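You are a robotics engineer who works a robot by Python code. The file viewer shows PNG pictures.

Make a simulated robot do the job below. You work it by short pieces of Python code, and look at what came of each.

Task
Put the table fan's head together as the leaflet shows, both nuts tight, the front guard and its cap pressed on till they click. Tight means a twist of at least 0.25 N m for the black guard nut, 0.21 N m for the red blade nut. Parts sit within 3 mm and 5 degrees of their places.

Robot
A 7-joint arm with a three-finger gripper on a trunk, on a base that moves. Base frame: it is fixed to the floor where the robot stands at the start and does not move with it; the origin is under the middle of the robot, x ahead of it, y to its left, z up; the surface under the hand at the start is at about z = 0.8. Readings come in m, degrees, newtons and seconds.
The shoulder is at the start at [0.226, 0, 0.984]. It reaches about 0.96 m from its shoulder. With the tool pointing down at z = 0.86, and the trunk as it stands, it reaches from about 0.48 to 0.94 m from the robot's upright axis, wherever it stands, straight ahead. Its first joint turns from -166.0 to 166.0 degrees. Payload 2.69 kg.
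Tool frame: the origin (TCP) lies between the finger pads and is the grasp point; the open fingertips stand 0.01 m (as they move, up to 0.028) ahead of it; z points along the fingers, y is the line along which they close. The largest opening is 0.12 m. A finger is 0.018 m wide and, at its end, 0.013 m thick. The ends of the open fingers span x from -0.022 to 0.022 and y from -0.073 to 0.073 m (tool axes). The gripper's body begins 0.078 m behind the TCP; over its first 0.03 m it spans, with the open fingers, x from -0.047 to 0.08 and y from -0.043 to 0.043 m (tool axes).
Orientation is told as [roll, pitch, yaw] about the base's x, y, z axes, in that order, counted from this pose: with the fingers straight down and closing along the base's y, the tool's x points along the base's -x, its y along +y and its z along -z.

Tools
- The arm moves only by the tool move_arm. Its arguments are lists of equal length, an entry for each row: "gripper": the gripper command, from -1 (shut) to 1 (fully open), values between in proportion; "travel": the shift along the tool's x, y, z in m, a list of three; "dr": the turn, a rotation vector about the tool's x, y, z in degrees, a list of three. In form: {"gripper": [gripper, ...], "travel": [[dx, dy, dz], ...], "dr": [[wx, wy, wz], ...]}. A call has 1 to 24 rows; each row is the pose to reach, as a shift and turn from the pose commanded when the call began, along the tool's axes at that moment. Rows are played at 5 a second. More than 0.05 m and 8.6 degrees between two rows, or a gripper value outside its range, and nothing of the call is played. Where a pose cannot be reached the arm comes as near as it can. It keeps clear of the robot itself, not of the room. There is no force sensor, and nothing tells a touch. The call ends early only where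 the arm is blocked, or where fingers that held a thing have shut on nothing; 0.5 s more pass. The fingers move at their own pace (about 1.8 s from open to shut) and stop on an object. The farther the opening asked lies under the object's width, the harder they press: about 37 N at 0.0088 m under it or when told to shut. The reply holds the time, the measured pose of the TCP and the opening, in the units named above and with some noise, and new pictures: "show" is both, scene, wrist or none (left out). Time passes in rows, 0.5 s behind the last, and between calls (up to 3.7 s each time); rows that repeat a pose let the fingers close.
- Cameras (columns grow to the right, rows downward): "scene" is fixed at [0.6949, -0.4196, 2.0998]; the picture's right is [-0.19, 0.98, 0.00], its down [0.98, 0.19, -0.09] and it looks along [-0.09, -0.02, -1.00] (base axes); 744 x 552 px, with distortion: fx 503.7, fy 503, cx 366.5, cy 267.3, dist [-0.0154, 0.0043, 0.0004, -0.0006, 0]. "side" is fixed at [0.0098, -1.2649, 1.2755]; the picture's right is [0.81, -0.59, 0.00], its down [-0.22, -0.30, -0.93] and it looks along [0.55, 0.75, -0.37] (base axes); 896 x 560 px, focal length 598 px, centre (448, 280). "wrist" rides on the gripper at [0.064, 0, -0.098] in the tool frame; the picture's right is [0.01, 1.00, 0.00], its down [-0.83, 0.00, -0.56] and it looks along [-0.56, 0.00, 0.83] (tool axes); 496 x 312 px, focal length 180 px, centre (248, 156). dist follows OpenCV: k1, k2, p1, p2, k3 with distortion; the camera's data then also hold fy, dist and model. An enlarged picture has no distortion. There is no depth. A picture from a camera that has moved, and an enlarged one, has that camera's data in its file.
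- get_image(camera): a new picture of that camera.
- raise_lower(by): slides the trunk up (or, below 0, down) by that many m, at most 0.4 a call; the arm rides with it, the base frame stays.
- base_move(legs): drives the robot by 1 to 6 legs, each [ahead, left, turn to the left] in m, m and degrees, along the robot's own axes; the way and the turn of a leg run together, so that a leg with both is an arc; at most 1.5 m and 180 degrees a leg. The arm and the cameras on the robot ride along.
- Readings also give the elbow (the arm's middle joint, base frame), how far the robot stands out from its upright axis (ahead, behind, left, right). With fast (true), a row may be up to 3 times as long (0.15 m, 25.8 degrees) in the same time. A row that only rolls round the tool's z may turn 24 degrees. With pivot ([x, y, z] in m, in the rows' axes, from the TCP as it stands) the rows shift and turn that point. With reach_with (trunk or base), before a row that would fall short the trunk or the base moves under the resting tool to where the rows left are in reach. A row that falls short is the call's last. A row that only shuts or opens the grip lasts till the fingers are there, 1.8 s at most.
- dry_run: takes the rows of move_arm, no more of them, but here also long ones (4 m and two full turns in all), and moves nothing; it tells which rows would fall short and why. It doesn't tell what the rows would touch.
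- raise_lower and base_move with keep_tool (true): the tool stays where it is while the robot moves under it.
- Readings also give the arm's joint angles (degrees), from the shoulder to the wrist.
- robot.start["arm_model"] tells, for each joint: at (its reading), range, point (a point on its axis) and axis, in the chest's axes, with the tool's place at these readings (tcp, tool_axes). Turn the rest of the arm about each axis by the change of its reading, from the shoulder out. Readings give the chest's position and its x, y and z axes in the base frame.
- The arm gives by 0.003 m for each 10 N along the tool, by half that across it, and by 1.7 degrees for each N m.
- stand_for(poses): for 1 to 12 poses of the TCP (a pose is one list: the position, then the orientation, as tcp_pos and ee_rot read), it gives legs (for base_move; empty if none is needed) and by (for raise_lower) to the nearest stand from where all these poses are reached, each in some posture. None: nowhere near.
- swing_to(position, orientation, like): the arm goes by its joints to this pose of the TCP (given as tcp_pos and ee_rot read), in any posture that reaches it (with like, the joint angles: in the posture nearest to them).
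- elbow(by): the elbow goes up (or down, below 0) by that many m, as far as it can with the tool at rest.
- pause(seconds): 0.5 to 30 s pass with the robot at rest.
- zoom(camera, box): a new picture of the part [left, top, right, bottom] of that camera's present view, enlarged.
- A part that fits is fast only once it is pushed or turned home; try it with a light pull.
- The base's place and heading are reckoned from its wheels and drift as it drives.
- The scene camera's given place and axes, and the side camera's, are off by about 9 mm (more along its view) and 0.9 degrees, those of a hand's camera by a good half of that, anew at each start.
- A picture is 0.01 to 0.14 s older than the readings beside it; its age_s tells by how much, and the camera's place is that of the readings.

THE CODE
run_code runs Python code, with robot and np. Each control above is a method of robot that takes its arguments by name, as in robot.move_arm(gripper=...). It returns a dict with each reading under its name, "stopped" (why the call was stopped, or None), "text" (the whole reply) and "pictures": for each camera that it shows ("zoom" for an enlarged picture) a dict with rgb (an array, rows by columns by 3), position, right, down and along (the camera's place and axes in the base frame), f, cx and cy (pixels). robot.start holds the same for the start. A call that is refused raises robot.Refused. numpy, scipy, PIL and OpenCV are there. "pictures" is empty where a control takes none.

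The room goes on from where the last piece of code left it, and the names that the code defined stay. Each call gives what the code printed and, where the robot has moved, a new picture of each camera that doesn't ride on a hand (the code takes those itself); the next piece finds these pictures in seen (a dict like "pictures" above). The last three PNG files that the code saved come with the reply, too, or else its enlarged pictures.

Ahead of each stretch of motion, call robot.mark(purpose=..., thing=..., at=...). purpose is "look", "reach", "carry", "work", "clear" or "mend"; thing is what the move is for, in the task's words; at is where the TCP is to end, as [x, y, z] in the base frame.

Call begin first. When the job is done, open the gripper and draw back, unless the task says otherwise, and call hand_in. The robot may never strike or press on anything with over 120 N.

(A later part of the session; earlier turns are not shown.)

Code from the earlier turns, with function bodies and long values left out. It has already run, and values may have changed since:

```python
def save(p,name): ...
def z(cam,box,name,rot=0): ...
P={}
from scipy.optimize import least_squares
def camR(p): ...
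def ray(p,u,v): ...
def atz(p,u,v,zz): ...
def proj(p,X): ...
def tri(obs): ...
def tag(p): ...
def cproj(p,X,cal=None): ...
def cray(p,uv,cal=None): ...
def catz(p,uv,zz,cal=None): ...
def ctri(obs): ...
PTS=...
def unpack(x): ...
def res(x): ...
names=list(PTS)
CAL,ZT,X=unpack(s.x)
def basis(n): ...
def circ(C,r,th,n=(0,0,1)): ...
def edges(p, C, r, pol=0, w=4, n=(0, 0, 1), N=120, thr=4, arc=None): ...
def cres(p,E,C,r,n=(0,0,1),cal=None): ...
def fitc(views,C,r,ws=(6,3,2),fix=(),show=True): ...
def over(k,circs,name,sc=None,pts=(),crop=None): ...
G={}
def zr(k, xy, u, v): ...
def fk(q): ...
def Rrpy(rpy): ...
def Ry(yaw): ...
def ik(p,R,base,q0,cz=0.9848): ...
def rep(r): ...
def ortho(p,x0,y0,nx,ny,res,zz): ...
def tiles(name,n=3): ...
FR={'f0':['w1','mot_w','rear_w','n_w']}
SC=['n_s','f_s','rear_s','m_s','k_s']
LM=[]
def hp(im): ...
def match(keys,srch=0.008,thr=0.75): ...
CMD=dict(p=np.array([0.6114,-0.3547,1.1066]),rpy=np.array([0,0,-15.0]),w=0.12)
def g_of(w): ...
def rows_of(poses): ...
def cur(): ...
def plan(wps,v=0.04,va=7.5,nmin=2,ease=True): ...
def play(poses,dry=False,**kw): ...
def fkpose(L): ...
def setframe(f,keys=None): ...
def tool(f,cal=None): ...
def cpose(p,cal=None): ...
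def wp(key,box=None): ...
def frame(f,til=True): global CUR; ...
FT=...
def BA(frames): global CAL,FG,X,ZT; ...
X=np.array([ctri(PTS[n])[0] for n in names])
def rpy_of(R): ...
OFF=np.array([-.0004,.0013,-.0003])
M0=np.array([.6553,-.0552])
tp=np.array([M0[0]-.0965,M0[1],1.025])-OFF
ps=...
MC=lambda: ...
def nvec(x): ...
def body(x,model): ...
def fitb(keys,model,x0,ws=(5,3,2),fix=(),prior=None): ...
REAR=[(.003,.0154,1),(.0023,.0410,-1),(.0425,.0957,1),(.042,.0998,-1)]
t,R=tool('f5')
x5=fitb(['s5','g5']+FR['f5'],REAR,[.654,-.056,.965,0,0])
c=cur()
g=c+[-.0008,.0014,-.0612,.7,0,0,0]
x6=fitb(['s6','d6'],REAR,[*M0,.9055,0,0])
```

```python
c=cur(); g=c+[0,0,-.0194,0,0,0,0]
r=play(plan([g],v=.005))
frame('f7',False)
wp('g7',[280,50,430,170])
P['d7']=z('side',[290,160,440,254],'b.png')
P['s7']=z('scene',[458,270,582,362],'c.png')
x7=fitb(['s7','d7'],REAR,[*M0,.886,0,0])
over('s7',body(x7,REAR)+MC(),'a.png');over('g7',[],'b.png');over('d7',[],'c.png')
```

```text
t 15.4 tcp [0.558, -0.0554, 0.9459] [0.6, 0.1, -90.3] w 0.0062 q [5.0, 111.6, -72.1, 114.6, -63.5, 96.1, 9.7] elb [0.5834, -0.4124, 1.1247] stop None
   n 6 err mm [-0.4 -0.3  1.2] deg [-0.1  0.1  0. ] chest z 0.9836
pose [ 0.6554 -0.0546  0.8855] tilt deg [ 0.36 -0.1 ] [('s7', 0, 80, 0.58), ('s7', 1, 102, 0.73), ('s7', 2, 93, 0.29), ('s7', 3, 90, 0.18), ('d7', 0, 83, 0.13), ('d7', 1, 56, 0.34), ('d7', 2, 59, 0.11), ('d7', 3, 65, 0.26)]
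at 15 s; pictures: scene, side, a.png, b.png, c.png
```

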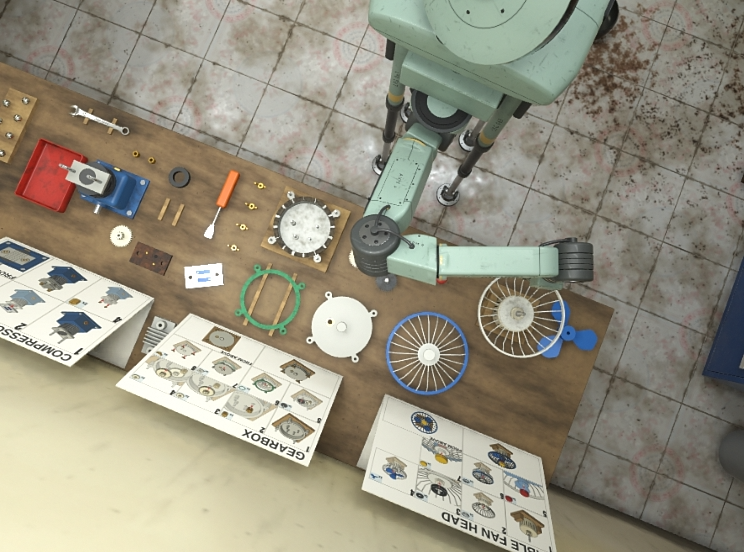

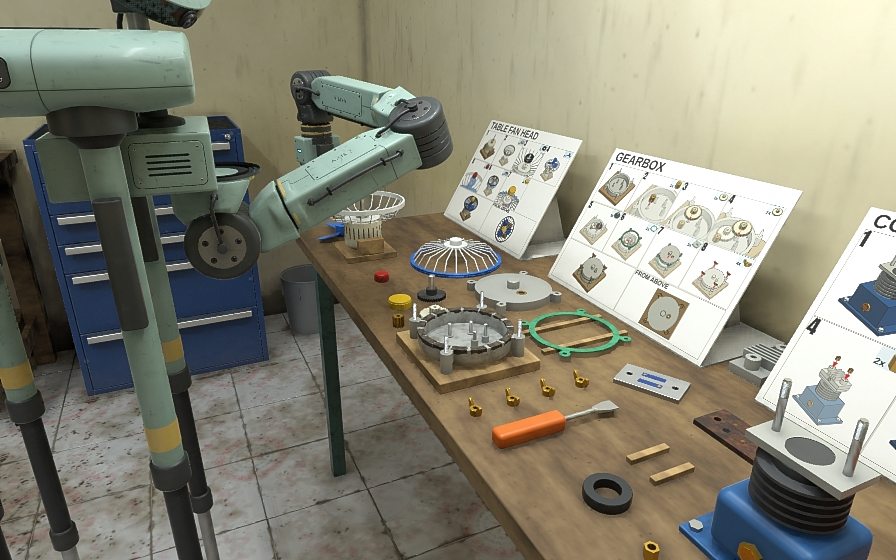

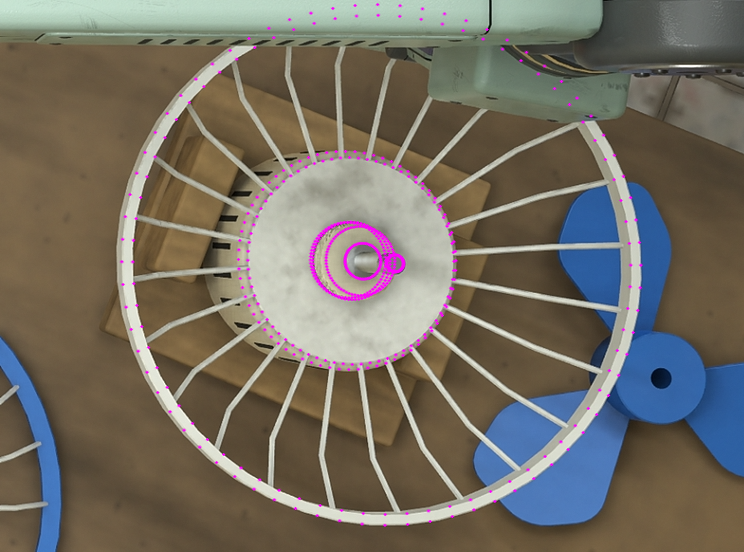

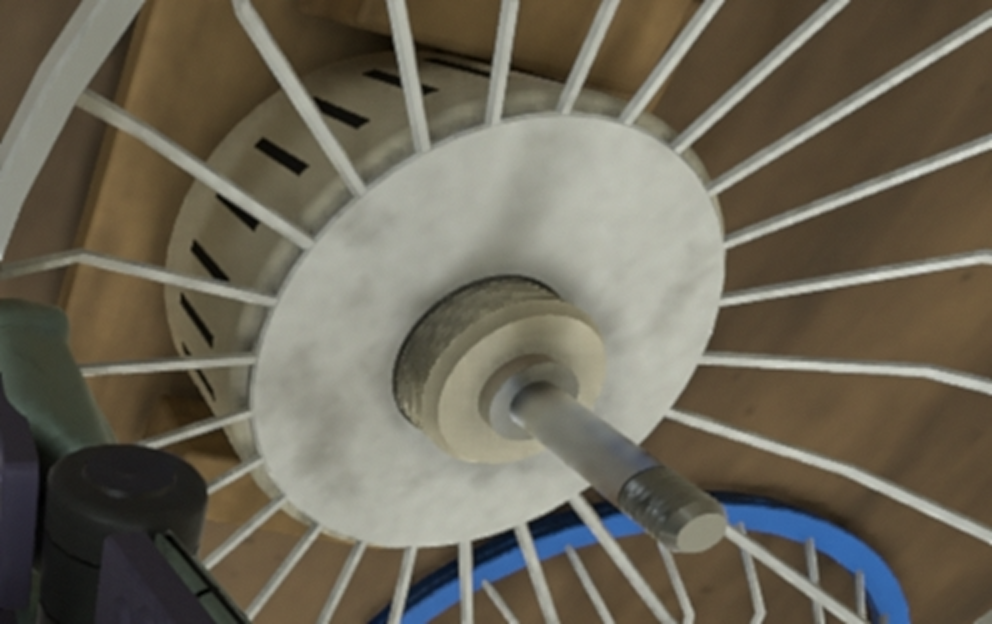

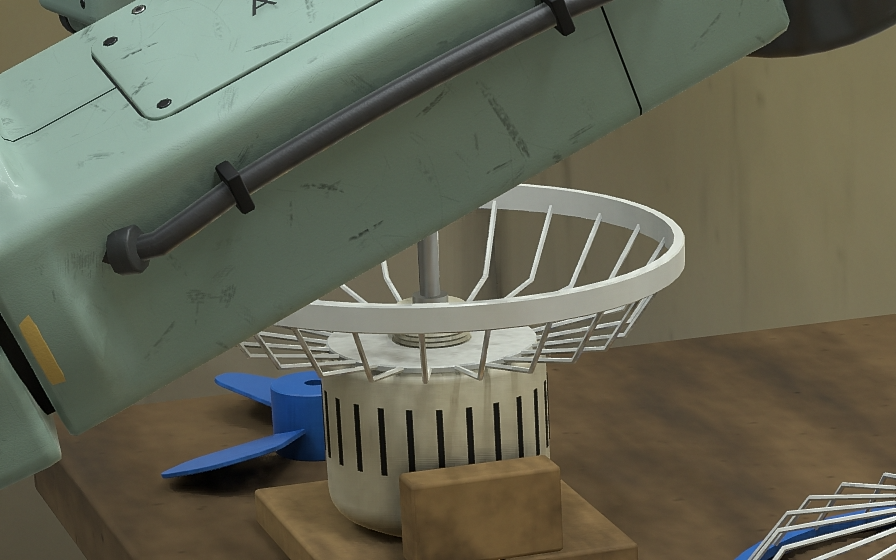

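```python
c=cur()
robot.mark(purpose='clear',thing='rear guard',at=[0.565,-0.08,1.0])
ps=[np.r_[c[:6],.024]]
CMD['w']=.024
ps+=list(plan([[c[0],c[1],c[2]+.03,0.3,0,-90.3,.024],[.566,-.085,1.0,0,0,-90.3,.03]],v=.03))
r=play(ps)
P['s8']=robot.zoom(camera='scene',box=[458,270,582,362])['pictures']['zoom'];P['d8']=robot.zoom(camera='side',box=[290,160,440,254])['pictures']['zoom']
x8=fitb(['s8','d8'],REAR,[*M0,.886,0,0])
K0=X[names.index('nut')][:2]
ps=plan([[.61,-.42,1.0,0,0,-90.3,.055],[.52,-.82,.965,0,0,-90.3,.072],[K0[0],K0[1],.885,0,0,-90.3,.072]],v=.046)
play(ps,dry=True)
```

```text
t 17.6 tcp [0.5666, -0.0853, 0.9996] [-0.1, 0.1, -90.3] w 0.0292 q [9.4, 113.7, -65.4, 111.2, -58.3, 102.0, 5.7] elb [0.5714, -0.4357, 1.1425] stop None
   n 6 err mm [ 0.6 -0.3 -0.4] deg [-0.1  0.1  0. ] chest z 0.9836
pose [ 0.6555 -0.0546  0.8852] tilt deg [-0.02 -0.05] [('s8', 0, 81, 0.59), ('s8', 1, 100, 0.53), ('s8', 2, 103, 0.29), ('s8', 3, 88, 0.19), ('d8', 0, 84, 0.16), ('d8', 1, 54, 0.32), ('d8', 2, 65, 0.17), ('d8', 3, 66, 0.27)]
22 every row is in reach
at 18 s; pictures: scene, side, 123_zoom.png, 124_zoom.png
```

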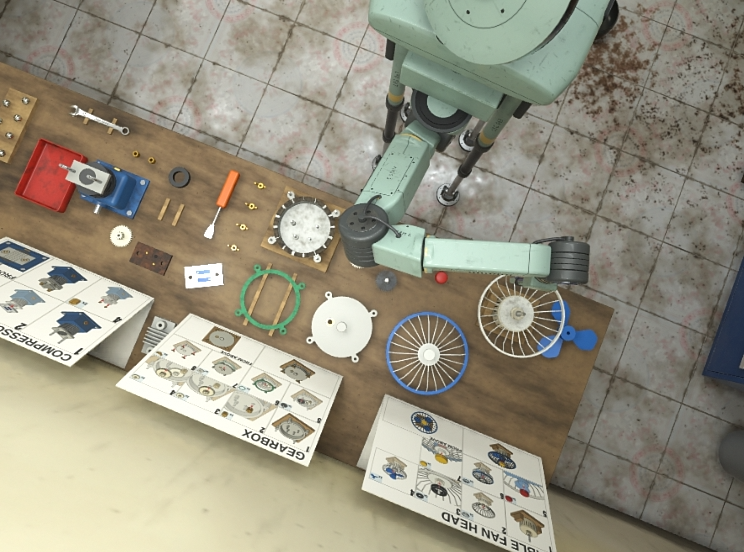

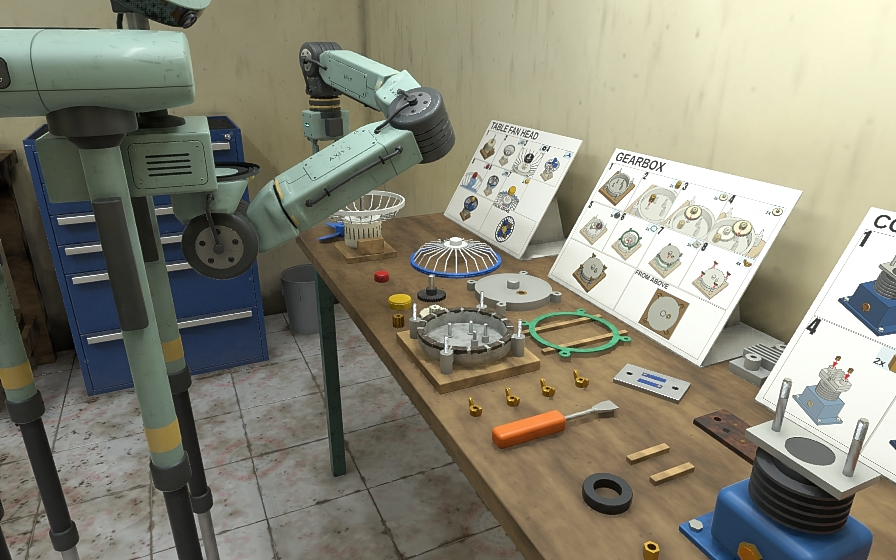

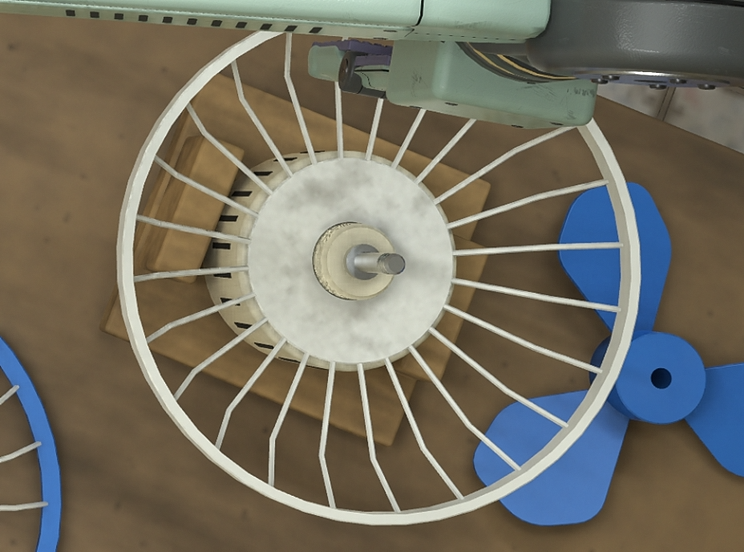

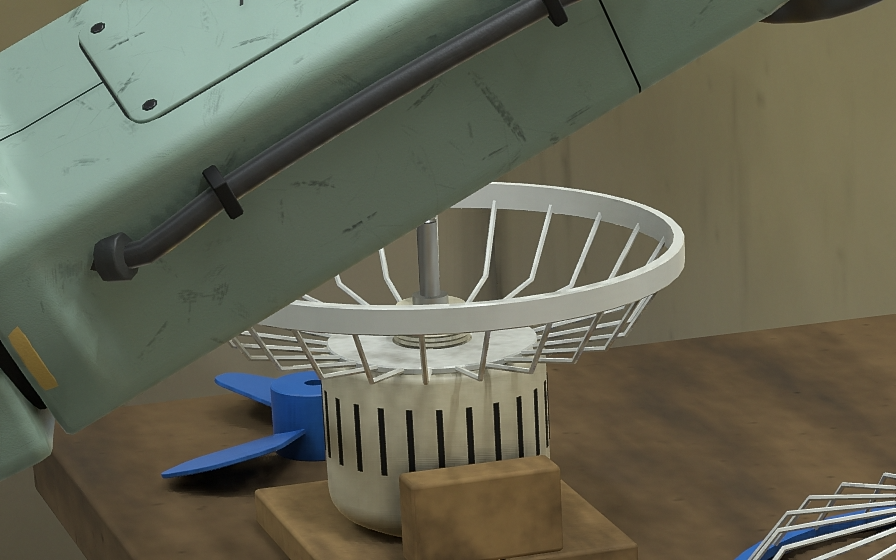

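```python
robot.mark(purpose='reach',thing='black guard nut',at=[K0[0],K0[1],0.829])
r=play(ps)
frame('f9')
wp('g9',[150,70,350,196])
P['d9']=z('side',[510,390,720,540],'b.png')
G['k_i']=fitc([('k_s',0),('k_d',0)],[*K0,.8138],.0155,ws=(4,2))
G['k_o']=fitc([('k_s',0),('k_d',0)],[*K0,.8138],.026,ws=(3,2))
kw=fitc([('g9',0)],G['k_i'][:3],G['k_i'][3],ws=(8,4,2),fix=(2,))
over('g9',[G['k_i'],G['k_o']],'a.png')
t,R=tool('f9'); print(t,rpy_of(R))
P['s9']=z('scene',[458,270,610,380],'c.png')
```

```text
t 22.3 tcp [0.4623, -0.9435, 0.8838] [-0.1, 0.4, -90.0] w 0.0713 q [86.9, 101.5, -86.4, 58.8, -81.7, 99.3, -132.0] elb [0.2227, -0.6833, 1.0573] stop None
   n 22 err mm [-0.3  1.8 -1.2] deg [-0.1  0.4  0.3] chest z 0.9842
matched 19 [0.4887 0.5891] [0.1656 0.0638]
[ 0.4625 -0.9452  0.8133  0.0156] [(119, 0.1), (120, 0.08)]
[ 0.4625 -0.9453  0.8134  0.026 ] [(114, 0.29), (116, 0.15)]
[ 0.463  -0.9444  0.8133  0.0155] [(101, 0.07)]
[ 0.4629 -0.9437  0.8841] [ -0.0817   0.3994 -90.0119]
at 22 s; pictures: scene, side, b.png, a.png, c.png
```

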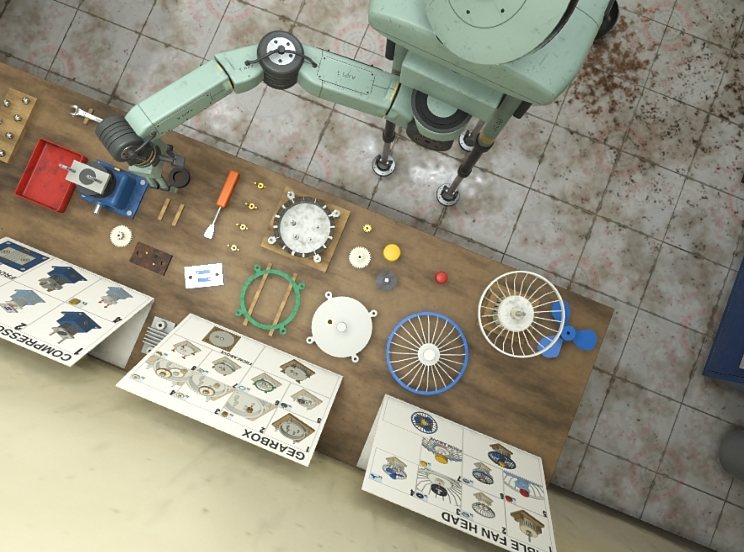

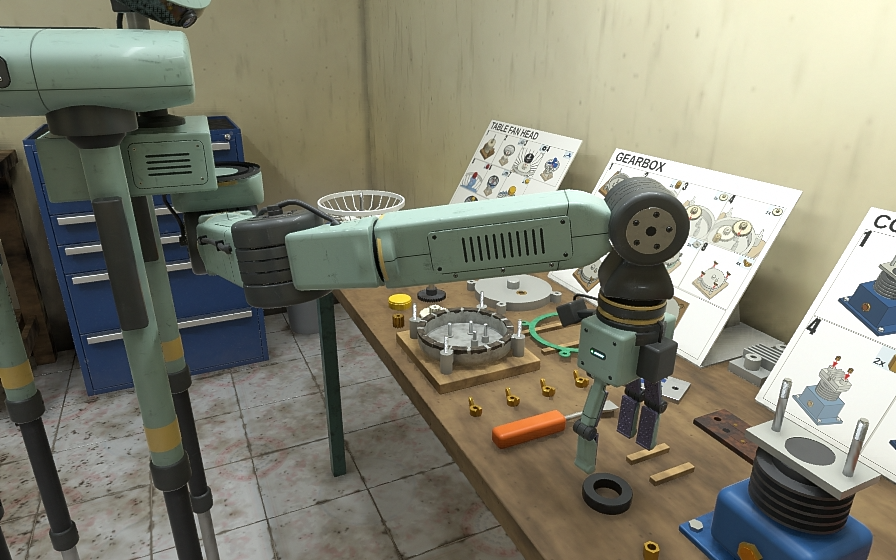

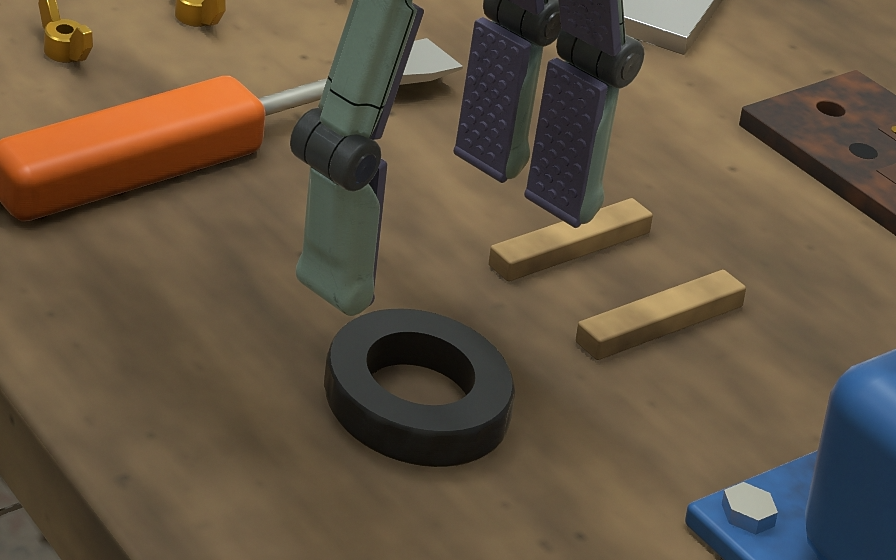

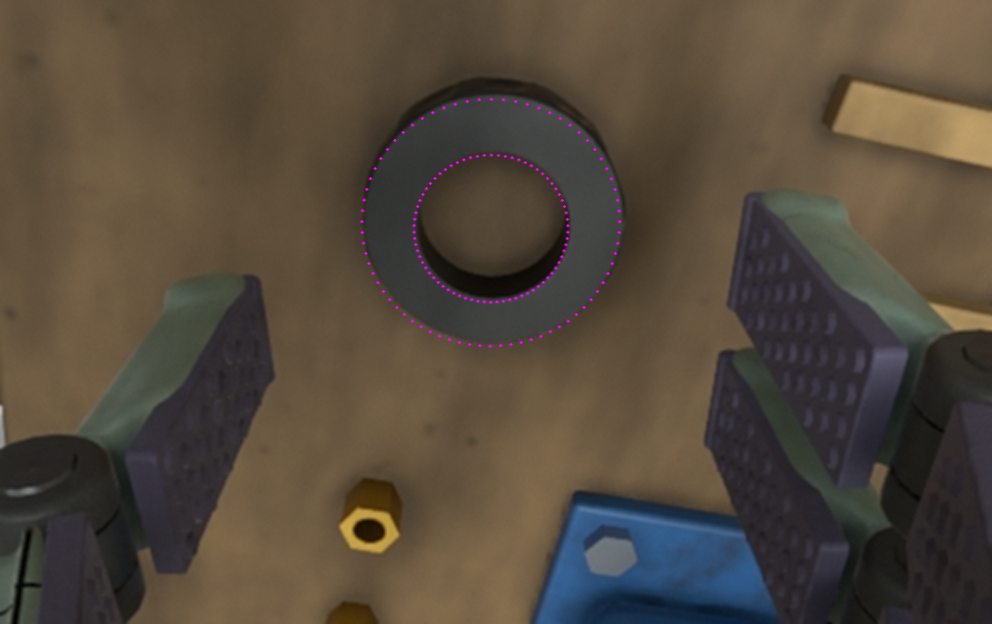

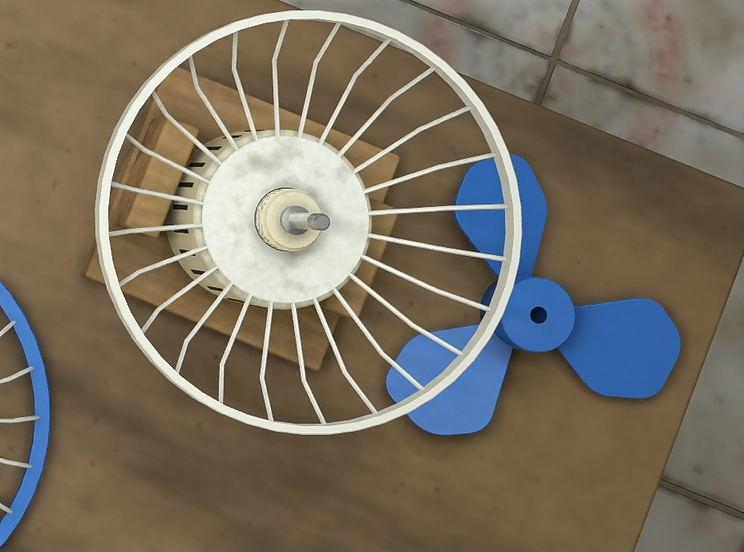

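```python
FT+=[('g9','f9',0,-1,1,129,138.5),('g9','f9',0,-1,-1,137,189),('g9','f9',1,1,1,373.5,97),('g9','f9',1,1,-1,364,153),('g9','f9',-1,1,1,360.5,176.5),('g9','f9',-1,1,-1,353,222),('d9','f9',-1,1,1,526,194),('d9','f9',-1,1,-1,577,226),('d9','f9',1,1,1,454,152),('d9','f9',1,1,-1,503,182)]
FG=np.array([.013,.009,.0155,.0274,.036,.024])
def BA(frames):
    global CAL,ZT,FG,X
    keys=['scene','side','wrist']+frames; nk=len(keys)*6
    groups={}
    for i,l in enumerate(LM):
        for k,uv in l['obs'].items():
            if P[k].get('_f',frames[0]) in frames: groups.setdefault(k,[]).append((i,*uv))
    groups={k:np.array(v) for k,v in groups.items()}
    src={k:[i for i,l in enumerate(LM) if l['k']==k] for k in SC}
    def un(x):
        cal=dict(CAL); cal.update({k:x[6*i:6*i+6].copy() for i,k in enumerate(keys)}); return cal,x[nk],x[nk+1:nk+7],x[nk+7:].reshape(-1,3)
    def res(x,parts=False):
        cal,zt,fg,Xp=un(x); r=[];pr=[]
        XL=np.zeros((len(LM),3))
        for k,ii in src.items():
            if ii: XL[ii]=catz(P[k],[LM[i]['uv'] for i in ii],zt,cal)
        for k,g in groups.items():
            sg=.0008 if P[k]['_t']=='side' else .0002
            r.append(((catz(P[k],g[:,1:],zt,cal)-XL[g[:,0].astype(int)])[:,:2]/sg).ravel())
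        for n,Xi in zip(names,Xp):
            for k,u,v in PTS[n]: r.append((cproj(P[k],Xi,cal)[0]-[u,v])/.7)
        for k,f,c,sd,e,u,v in FT:
            t,R=tool(f,cal); j=2 if f=='f3' else 4
            r.append((cproj(P[k],t+R@[c*fg[0]+e*fg[1],sd*fg[j],fg[j+1]],cal)[0]-[u,v])/1.2)
        r=np.concatenate(r)
        if parts: return r
        r=np.sign(r)*np.sqrt(4*np.log1p(r**2/4))
        g=lambda n:Xp[names.index(n)]
        pr+=[(g(a)[2]-g('A')[2])/0.0003 for a in 'BCD']
        pr+=list((fg-[.013,.009,.015,.0275,.036,.024])/[.0004,.0005,.0005,.001,.0005,.005])
        for c in('scene','side'): pr+=list(cal[c][:3]/[.006,.006,.01])+list(cal[c][3:]/np.radians(.6))
        pr+=list(cal['wrist'][:3]/.004)+list(cal['wrist'][3:]/np.radians(.35))
        for f in frames:
            pr+=list(cal[f]/(np.r_[[.0003]*3,np.radians([.06]*3)] if f!='f0' else np.r_[.005,.005,.0003,np.radians([.06,.06,.5])]))
        return np.r_[r,pr]
    s=least_squares(res,np.r_[np.concatenate([CAL[k] for k in keys]),ZT,FG,X.ravel()],x_scale=0.001,max_nfev=20)
    CAL,ZT,FG,X=un(s.x); sd=np.sqrt(np.diag(np.linalg.inv(s.jac.T@s.jac)))
    for i,c in enumerate(keys): print(c,np.round(CAL[c][:3]*1000,2),np.round(np.degrees(CAL[c][3:]),2),'sd',np.round(sd[6*i:6*i+3]*1000,2))
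    rr=res(s.x,True); print('table',round(ZT,4),'FG',FG,'cost',round(s.cost),len(rr),'med',np.median(abs(rr)).round(2),'ft',rr[-2*len(FT):].round(1))
    for n in('tip','rhole','blade','nut','knob','red','cap'): print(n,X[names.index(n)],end='; ')
    print()
PTS['tip']+=[('g6',613/2,467/2),('g7',699/2,533/2)]
BA(['f0','f1','f2','f3','f5','f6','f7','f9'])
K0=X[names.index('nut')][:2]
G['k_i']=fitc([('k_s',0),('k_d',0),('g9',0)],[*K0,.8135],.0155,ws=(4,2))
t,R=tool('f9'); print(t,rpy_of(R))
```

```text
scene [ 9.46  2.77 11.47] [-0.93  0.03  0.58] sd [0.84 1.09 1.06]
side [-4.67  6.14  3.58] [0.27 0.44 0.08] sd [0.84 1.08 1.05]
wrist [ 1.47 -1.74 -2.34] [-0.23  0.03  0.21] sd [0.15 0.11 0.98]
f0 [-0.6  -0.53 -0.42] [0.05 0.03 0.12] sd [0.27 0.25 0.2 ]
f1 [-0.16 -0.04 -0.45] [0.03 0.01 0.05] sd [0.19 0.18 0.15]
f2 [ 0.45 -0.14  0.42] [-0.03  0.   -0.01] sd [0.18 0.15 0.15]
f3 [0.08 0.3  0.22] [ 0.03 -0.01  0.02] sd [0.21 0.2  0.2 ]
f5 [ 0.27 -0.16  0.07] [-0.05 -0.02 -0.05] sd [0.22 0.22 0.25]
f6 [ 0.23 -0.08  0.13] [-0.04  0.   -0.01] sd [0.19 0.18 0.19]
f7 [-0.09  0.01 -0.1 ] [0.   0.01 0.  ] sd [0.24 0.23 0.25]
f9 [-0.77  0.09  0.17] [ 0.03  0.07 -0.02] sd [0.28 0.28 0.19]
table 0.8002 FG [0.013  0.009  0.0155 0.0274 0.0362 0.0242] cost 804 566 med 0.32 ft [ 0.3  0.6  0.4 -0.3 -0.1 -0.6  0.1  0.5 -0.  -0.4 -0.2 -0.7  1.1 -1.4  0.  -0.  -0.1  0.4 -0.3  0.6  0.3 -0.   0.3  0.2  0.  -0.2 -0.1  0.  -0.8
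  1.  -0.3  0.5 -0.1 -0.2 -0.5 -0.6]
tip [ 0.6557 -0.0554  0.9458]; rhole [0.8695 0.0382 0.8026]; blade [0.6787 0.0968 0.8306]; nut [ 0.4621 -0.9446  0.8133]; knob [ 0.7915 -0.2377  0.8545]; red [ 0.5973 -0.2353  0.8159]; cap [ 0.5568 -0.3703  0.8164]; 
[ 0.462  -0.9445  0.8131  0.0155] [(120, 0.24), (120, 0.1), (101, 0.14)]
[ 0.4621 -0.9436  0.8842] [ -0.1496   0.4274 -90.0358]
at 22 s; pictures: none, as the robot has not moved
```

```python
def tipz(w): return -.0363+np.sqrt(.0637**2-(w/2-.01625)**2)
c=cur(); gp=np.r_[G['k_i'][:2],.8293]
g=np.r_[c[:3]+gp-t,.1,-.4,-90.3,.068]
ps=list(plan([g],v=.025))+[np.r_[g[:6],.049]]
r=play(ps)
frame('f10',False)
wp('g10',[160,85,340,198])
P['d10']=z('side',[530,430,690,530],'b.png')
NUT=[(.013,.0155,0),(.013,.026,0)]
x10=fitb(['d10','g10'],NUT,[*G['k_i'][:2],.8002,0,0])
t,R=tool('f10'); print(t,rpy_of(R),'in tool',R.T@(x10[:3]-t))
over('g10',body(x10,NUT),'a.png')
```

```text
t 24.7 tcp [0.4639, -0.9449, 0.8292] [-0.1, -0.2, -90.1] w 0.0532 q [88.5, 97.4, -88.7, 62.8, -84.2, 94.4, -130.2] elb [0.2154, -0.686, 1.0342] stop None
   n 6 err mm [ 1.4  1.4 -0.9] deg [-0.2  0.2  0.2] chest z 0.9842
pose [ 0.4629 -0.9443  0.7997] tilt deg [-0.06 -0.  ] [('d10', 0, 92, 0.14), ('d10', 1, 48, 0.32), ('g10', 0, 26, 0.71), ('g10', 1, 45, 0.77)]
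[ 0.4634 -0.945   0.8289] [ -0.0334  -0.2184 -90.1205] in tool [ 0.0008 -0.0005  0.0292]
at 25 s; pictures: scene, side, b.png, a.png
```

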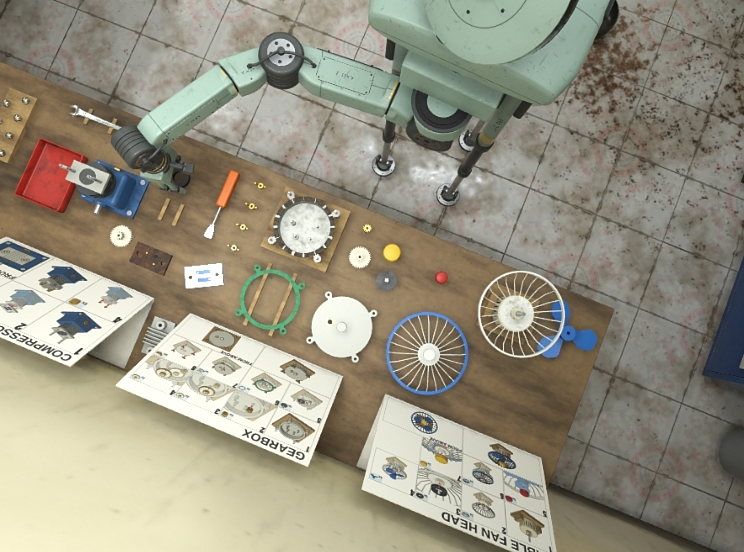

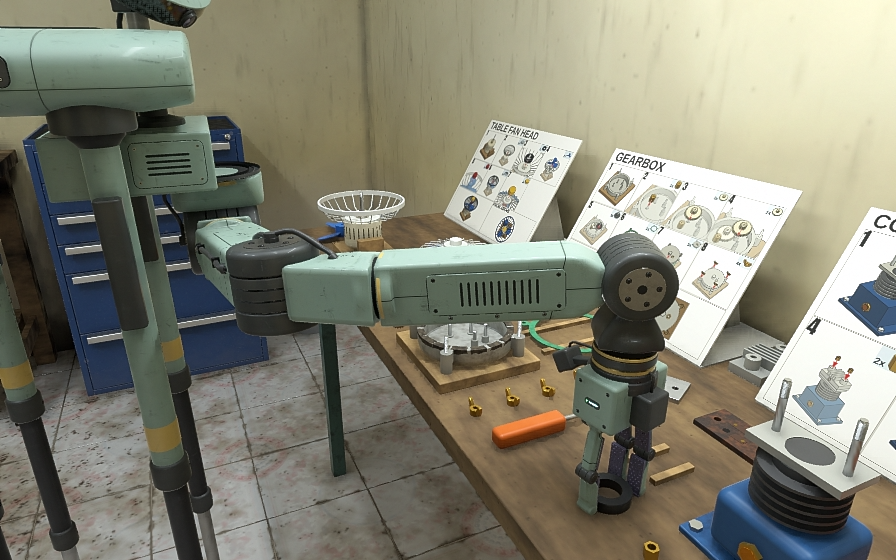

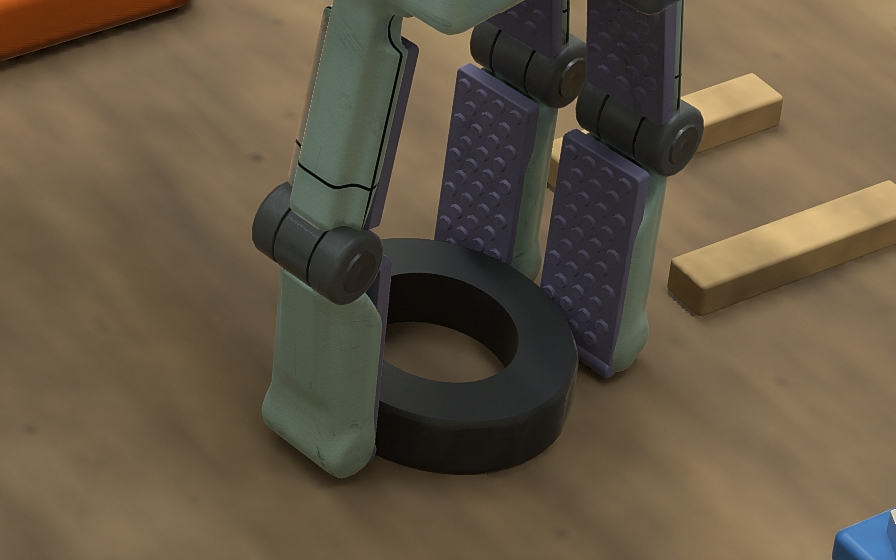

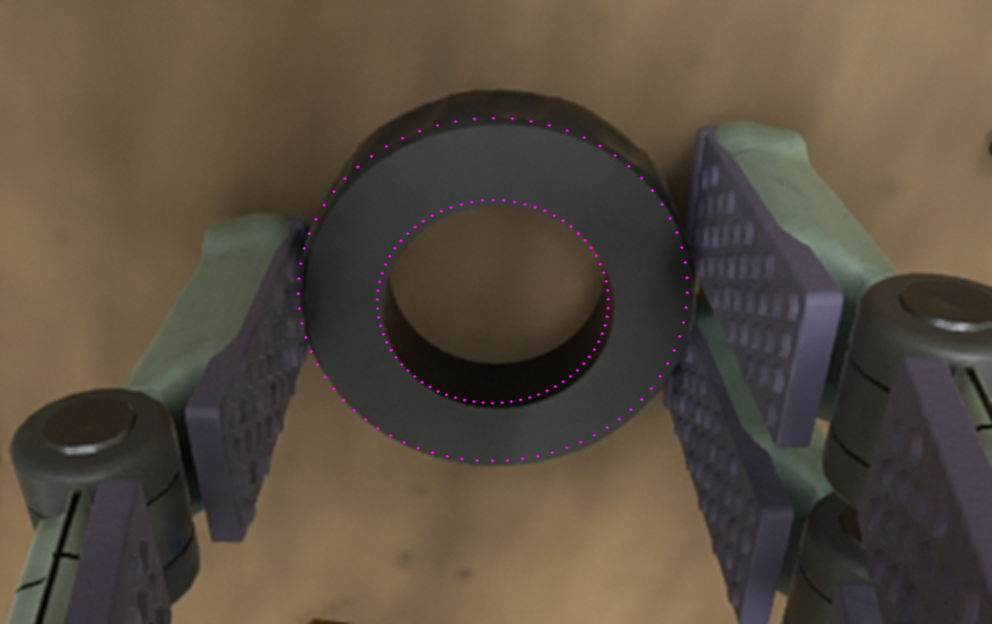

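```python
xw=fitb(['g10'],NUT,x10,fix=(2,3,4)); print('in tool',R.T@(xw[:3]-t))
M0=np.array([.6557,-.0553])
c=cur()
ps=plan([[c[0]+.004,c[1]+.008,.885,0,0,-87,.049],[.52,-.81,.965,0,0,-68,.049],[.62,-.42,1.0,0,0,0,.049],[M0[0],M0[1],1.0,0,0,65,.049]],v=.048,va=8.3)
play(ps,dry=True)
print(len(ps))
```

```text
pose [ 0.4637 -0.9452  0.7997] tilt deg [-0.06 -0.  ] [('g10', 0, 87, 0.2), ('g10', 1, 98, 0.21)]
in tool [-0.0001  0.0004  0.0292]
23 every row is in reach
23
at 25 s; pictures: scene, side
```

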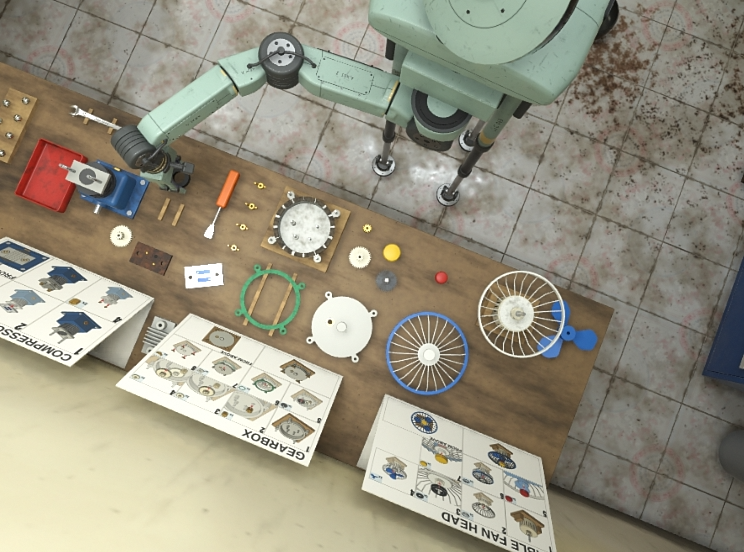

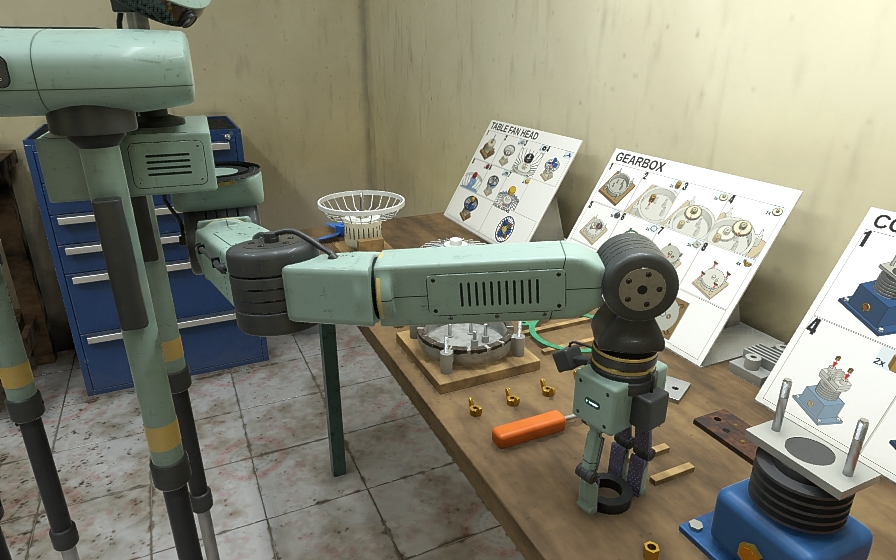

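```python
robot.mark(purpose='carry',thing='black guard nut',at=[M0[0],M0[1],0.925])
r=play(ps); print([l for l in r['text'].split('\n') if 'allow' in l])
frame('f11')
wp('g11',[160,55,340,198])
t,R=tool('f11'); print(t,rpy_of(R))
xw=fitb(['g11'],NUT,[*(t+R@[0,.0004,.0292]),0,0],fix=(3,4)); print('in tool',R.T@(xw[:3]-t))
over('g11',body(xw,NUT)+MC(),'a.png')
over('w',body(x8,REAR)+MC(),'c.png')
P['d11']=z('side',[290,150,440,244],'b.png')
```

```text
t 29.7 tcp [0.6548, -0.0542, 1.0004] [0.0, -0.3, 65.2] w 0.0532 q [2.1, 112.2, -72.1, 94.2, -65.8, 104.6, -161.2] elb [0.589, -0.3965, 1.1274] stop None
   n 23 err mm [-0.9  1.1  0.4] deg [ 0.  -0.3  0.2] chest z 0.9834
["joints allow a turn about the tool's z of: [340.0, -10.0]"]
matched 9 [0.0019 0.8997] [0.1905 0.2688]
[ 0.6552 -0.054   1.0004] [-0.0011 -0.2554 65.1133]
pose [ 0.6548 -0.054   0.9715] tilt deg [0. 0.] [('g11', 0, 76, 0.3), ('g11', 1, 83, 0.32)]
in tool [0.0003 0.0004 0.0289]
at 30 s; pictures: scene, side, a.png, c.png, b.png
```

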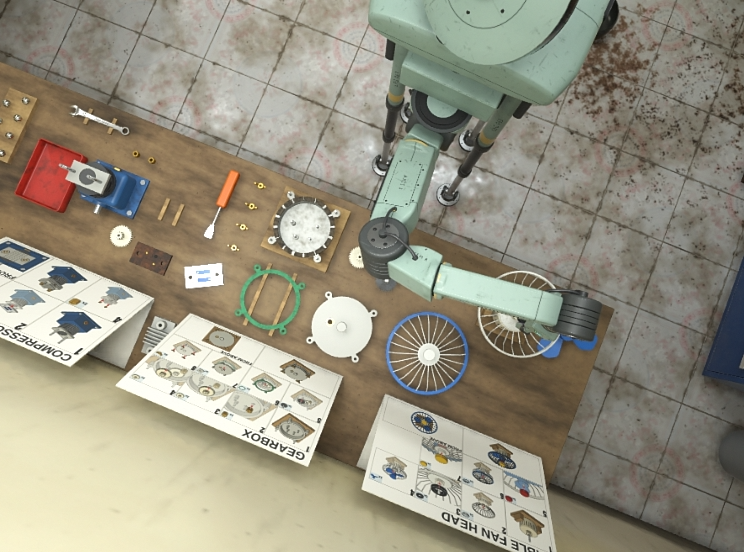

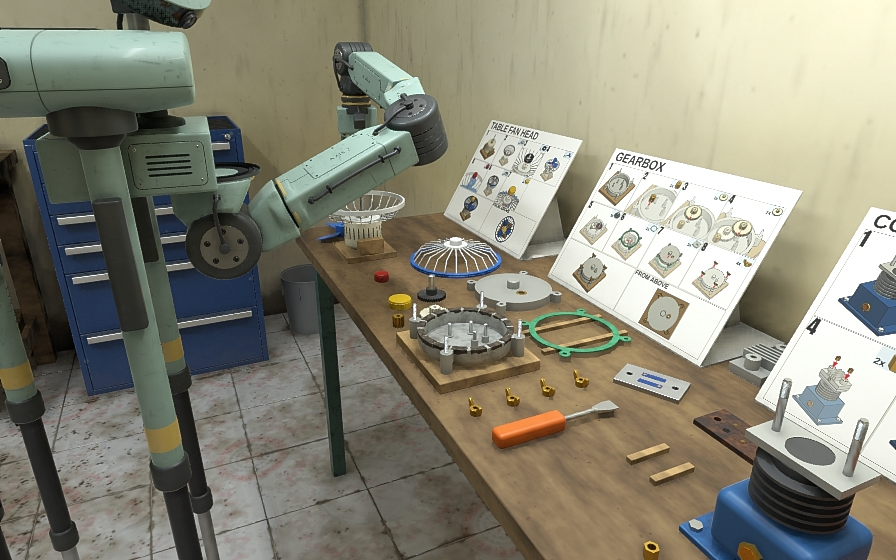

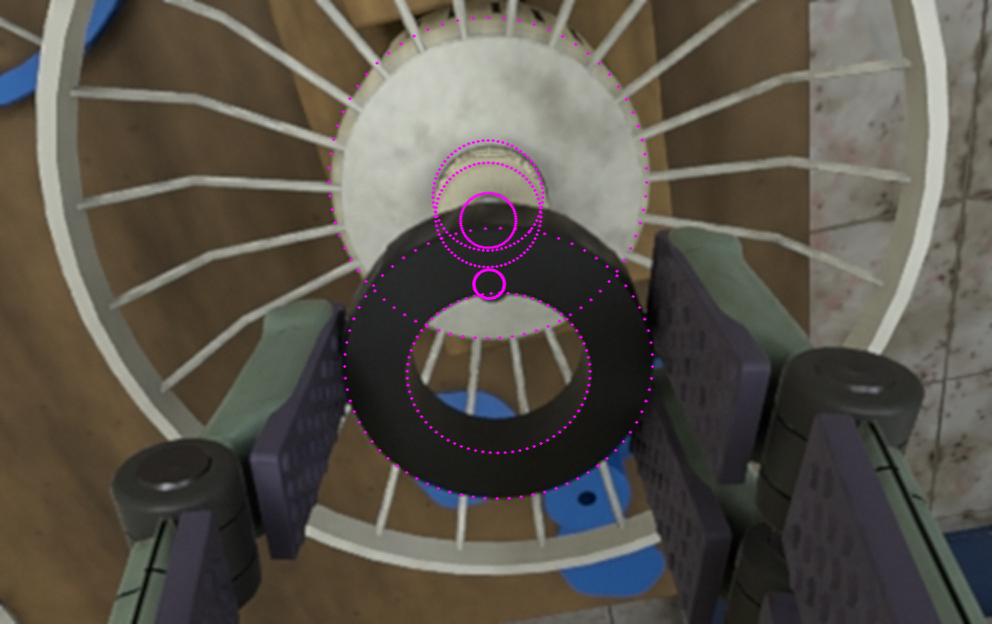

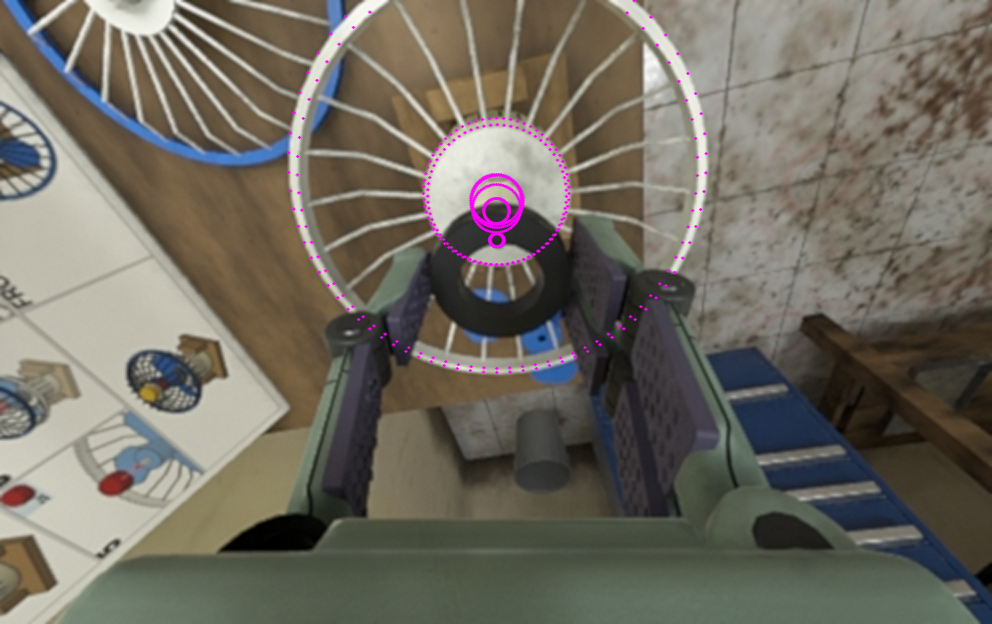

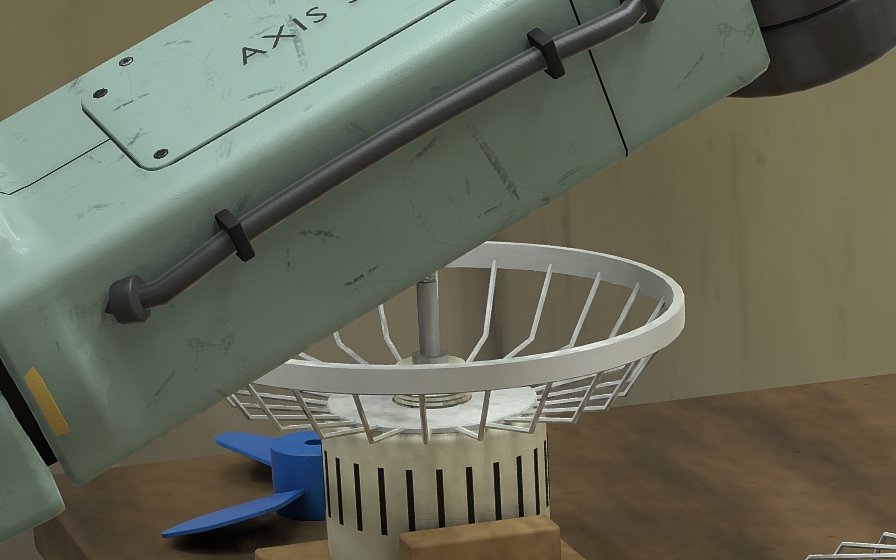

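```python
x8=fitb(['s9','s8','d8'],REAR,x8,ws=(2,2))
xr=fitb(['g11']+FR['f11'],REAR[1:],x8,ws=(3,2))
dv=xr[:3]-x8[:3]; print('wrist view offset',dv*1000)
nutw=xw[:3]-dv; print(nutw)
c=cur(); g=c.copy(); g[:3]+=np.r_[M0,.9045]-nutw; g[4]+=.2
r=play(plan([g],v=.022))
frame('f12')
wp('g12',[160,75,340,188])
t,R=tool('f12'); print(t,rpy_of(R))
xw=fitb(['g12'],NUT,[*(t+R@[0,.0004,.0292]),0,0],fix=(3,4)); print('in tool',R.T@(xw[:3]-t))
xr=fitb(['g12']+FR['f12'],REAR[1:],x8,ws=(3,2)); dv=xr[:3]-x8[:3]; print('wrist view offset',dv*1000,'nut',xw[:3]-dv)
over('g12',body(xw,NUT)+MC(),'a.png')
P['d12']=z('side',[290,150,440,244],'b.png'); over('d12',[],'b.png',sc=2,crop=(220,230,690,470))
```

```text
pose [ 0.6558 -0.0547  0.885 ] tilt deg [-0.03 -0.05] [('s9', 0, 75, 0.52), ('s9', 1, 103, 0.67), ('s9', 2, 118, 0.21), ('s9', 3, 116, 0.16), ('s8', 0, 81, 0.54), ('s8', 1, 104, 0.6), ('s8', 2, 104, 0.33), ('s8', 3, 87, 0.19), ('d8', 0, 84, 0.14), ('d8', 1, 54, 0.36), ('d8', 2, 65, 0.13), ('d8', 3, 68, 0.33)]
pose [ 0.6554 -0.0539  0.8856] tilt deg [ 0.03 -0.06] [('g11', 0, 76, 0.53), ('g11', 1, 61, 0.16), ('g11', 2, 58, 0.09), ('f11_01', 0, 59, 0.64), ('f11_02', 1, 21, 0.1), ('f11_11', 0, 54, 0.57), ('f11_11', 1, 34, 0.12), ('f11_11', 2, 30, 0.09), ('f11_21', 1, 23, 0.17), ('f11_21', 2, 23, 0.12)]
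wrist view offset [-0.4318  0.7245  0.5649]
[ 0.6552 -0.0547  0.9709]
t 31.1 tcp [0.6556, -0.0563, 0.9329] [0.0, -0.3, 65.1] w 0.0532 q [3.5, 107.1, -76.5, 100.5, -70.5, 99.4, -159.3] elb [0.5987, -0.4074, 1.0989] stop None
   n 5 err mm [-0.6 -0.4 -0.7] deg [ 0.  -0.5  0.1] chest z 0.9834
matched 7 [-0.9099 -0.2621] [0.2153 0.0487]
[ 0.6563 -0.0554  0.9331] [ 0.0219 -0.2117 65.0281]
pose [ 0.6556 -0.0561  0.9052] tilt deg [0. 0.] [('g12', 0, 44, 0.5), ('g12', 1, 91, 0.16)]
in tool [0.001  0.0003 0.028 ]
pose [ 0.6553 -0.0549  0.8847] tilt deg [ 0.  -0.1] [('g12', 0, 41, 0.31), ('f12_01', 0, 44, 0.31), ('f12_11', 0, 37, 0.28), ('f12_21', 1, 24, 0.32), ('f12_21', 2, 24, 0.4)]
wrist view offset [-0.5269 -0.2758 -0.3139] nut [ 0.6561 -0.0558  0.9055]
at 31 s; pictures: scene, side, a.png, b.png
```

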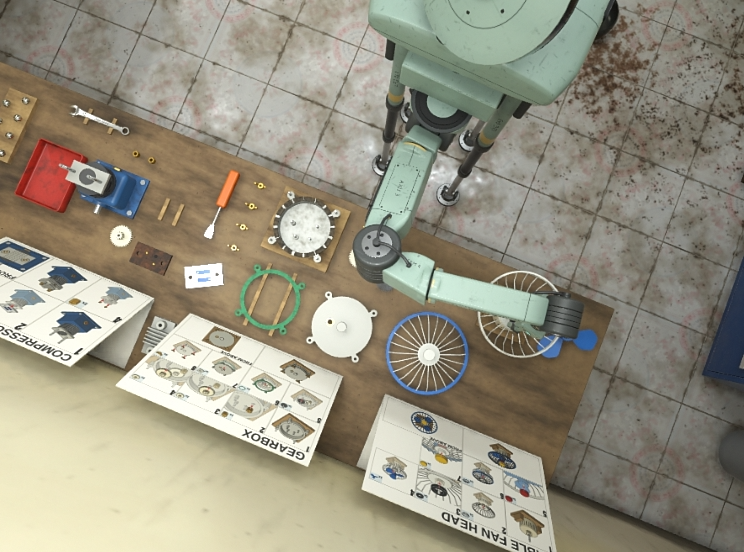

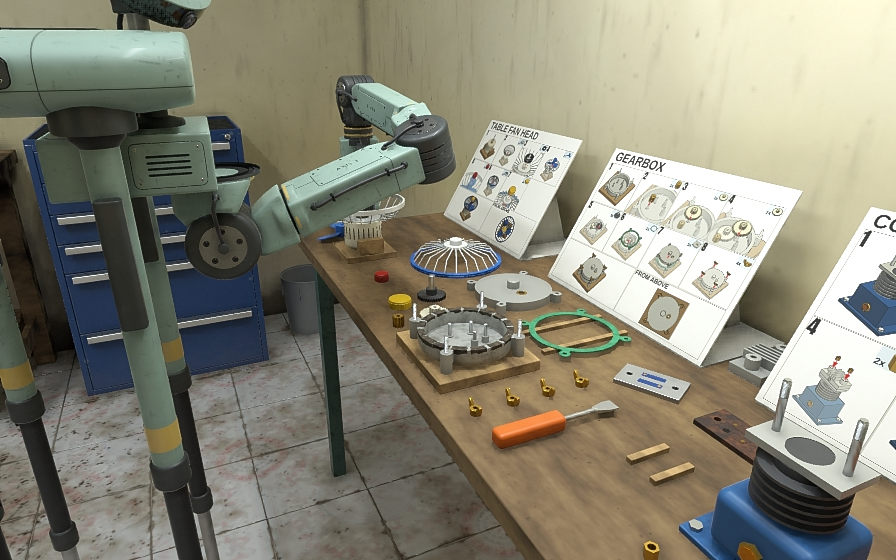

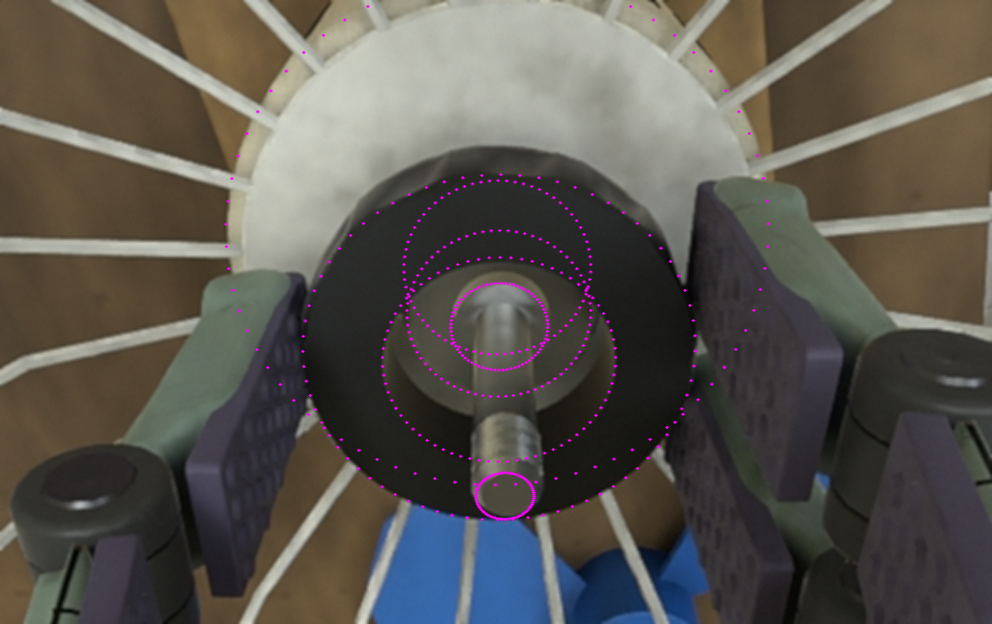

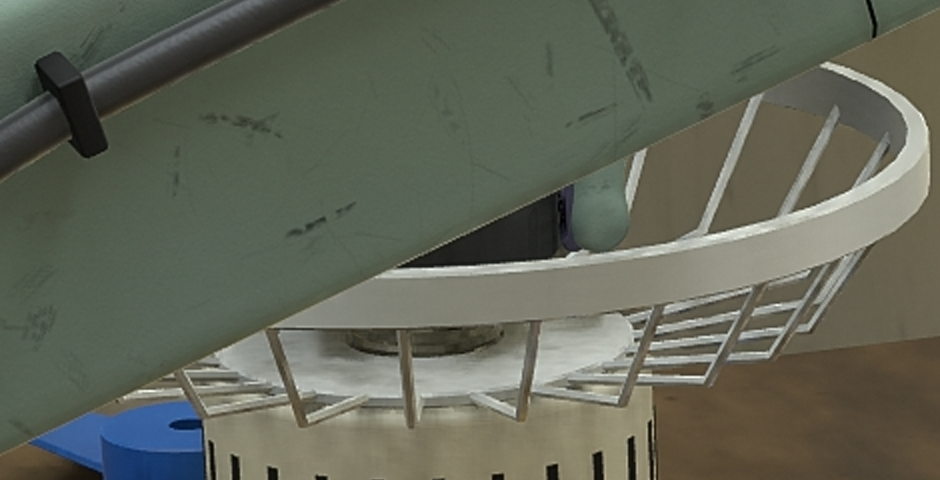

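```python
def meas(f,model=NUT,it=(0,.0004,.0292),box=[160,75,340,188]):
    frame(f,False); ks=[]
    for i,b in enumerate([[80,0,250,107],[246,0,416,107],[60,80,230,187],[266,80,436,187],[165,150,335,257]]): wp(f'{f}_{i}',b); ks.append(f'{f}_{i}')
    wp('g'+f,box); t,R=tool(f)
    xr=fitb(['g'+f]+ks,REAR[2:],x8,ws=(4,2)); dv=xr[:3]+.042*np.r_[xr[3:]-x8[3:],0]-x8[:3]
    print('tool',t,rpy_of(R).round(2),'vs cmd',((t-CMD['p'])*1000).round(1),((rpy_of(R)-CMD['rpy']+180)%360-180).round(2),'view off',(dv*1000).round(1),'tool by view',t-dv,'vs cmd',((t-dv-CMD['p'])*1000).round(1))
    return t,R,dv
c=cur(); g=c+[-.0005,.0001,-.0075,0,0,0,0]
r=play(plan([g],v=.003))
t,R,dv=meas('f13')
over('gf13',[],'a.png')
P['d13']=z('side',[290,150,440,244],'b.png'); over('d13',[],'b.png',sc=2,crop=(220,230,690,470))
```

```text
t 32.4 tcp [0.6548, -0.0546, 0.9257] [0.0, -0.4, 65.1] w 0.0532 q [3.6, 106.6, -76.9, 101.2, -71.0, 98.8, -158.9] elb [0.5953, -0.4049, 1.093] stop None
   n 5 err mm [-0.9  1.2 -0.4] deg [ 0.  -0.6  0.1] chest z 0.9834
pose [ 0.6551 -0.0544  0.885 ] tilt deg [-0.05 -0.26] [('f13_4', 0, 24, 0.41), ('f13_4', 1, 23, 0.37)]
tool [ 0.6549 -0.0547  0.9263] [ 0.   -0.29 65.04] vs cmd [-0.8  1.1  0.2] [ 0.   -0.49  0.04] view off [-0.8  0.1 -0.1] tool by view [ 0.6557 -0.0548  0.9264] vs cmd [0.  1.  0.3]
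at 32 s; pictures: scene, side, a.png, b.png
```

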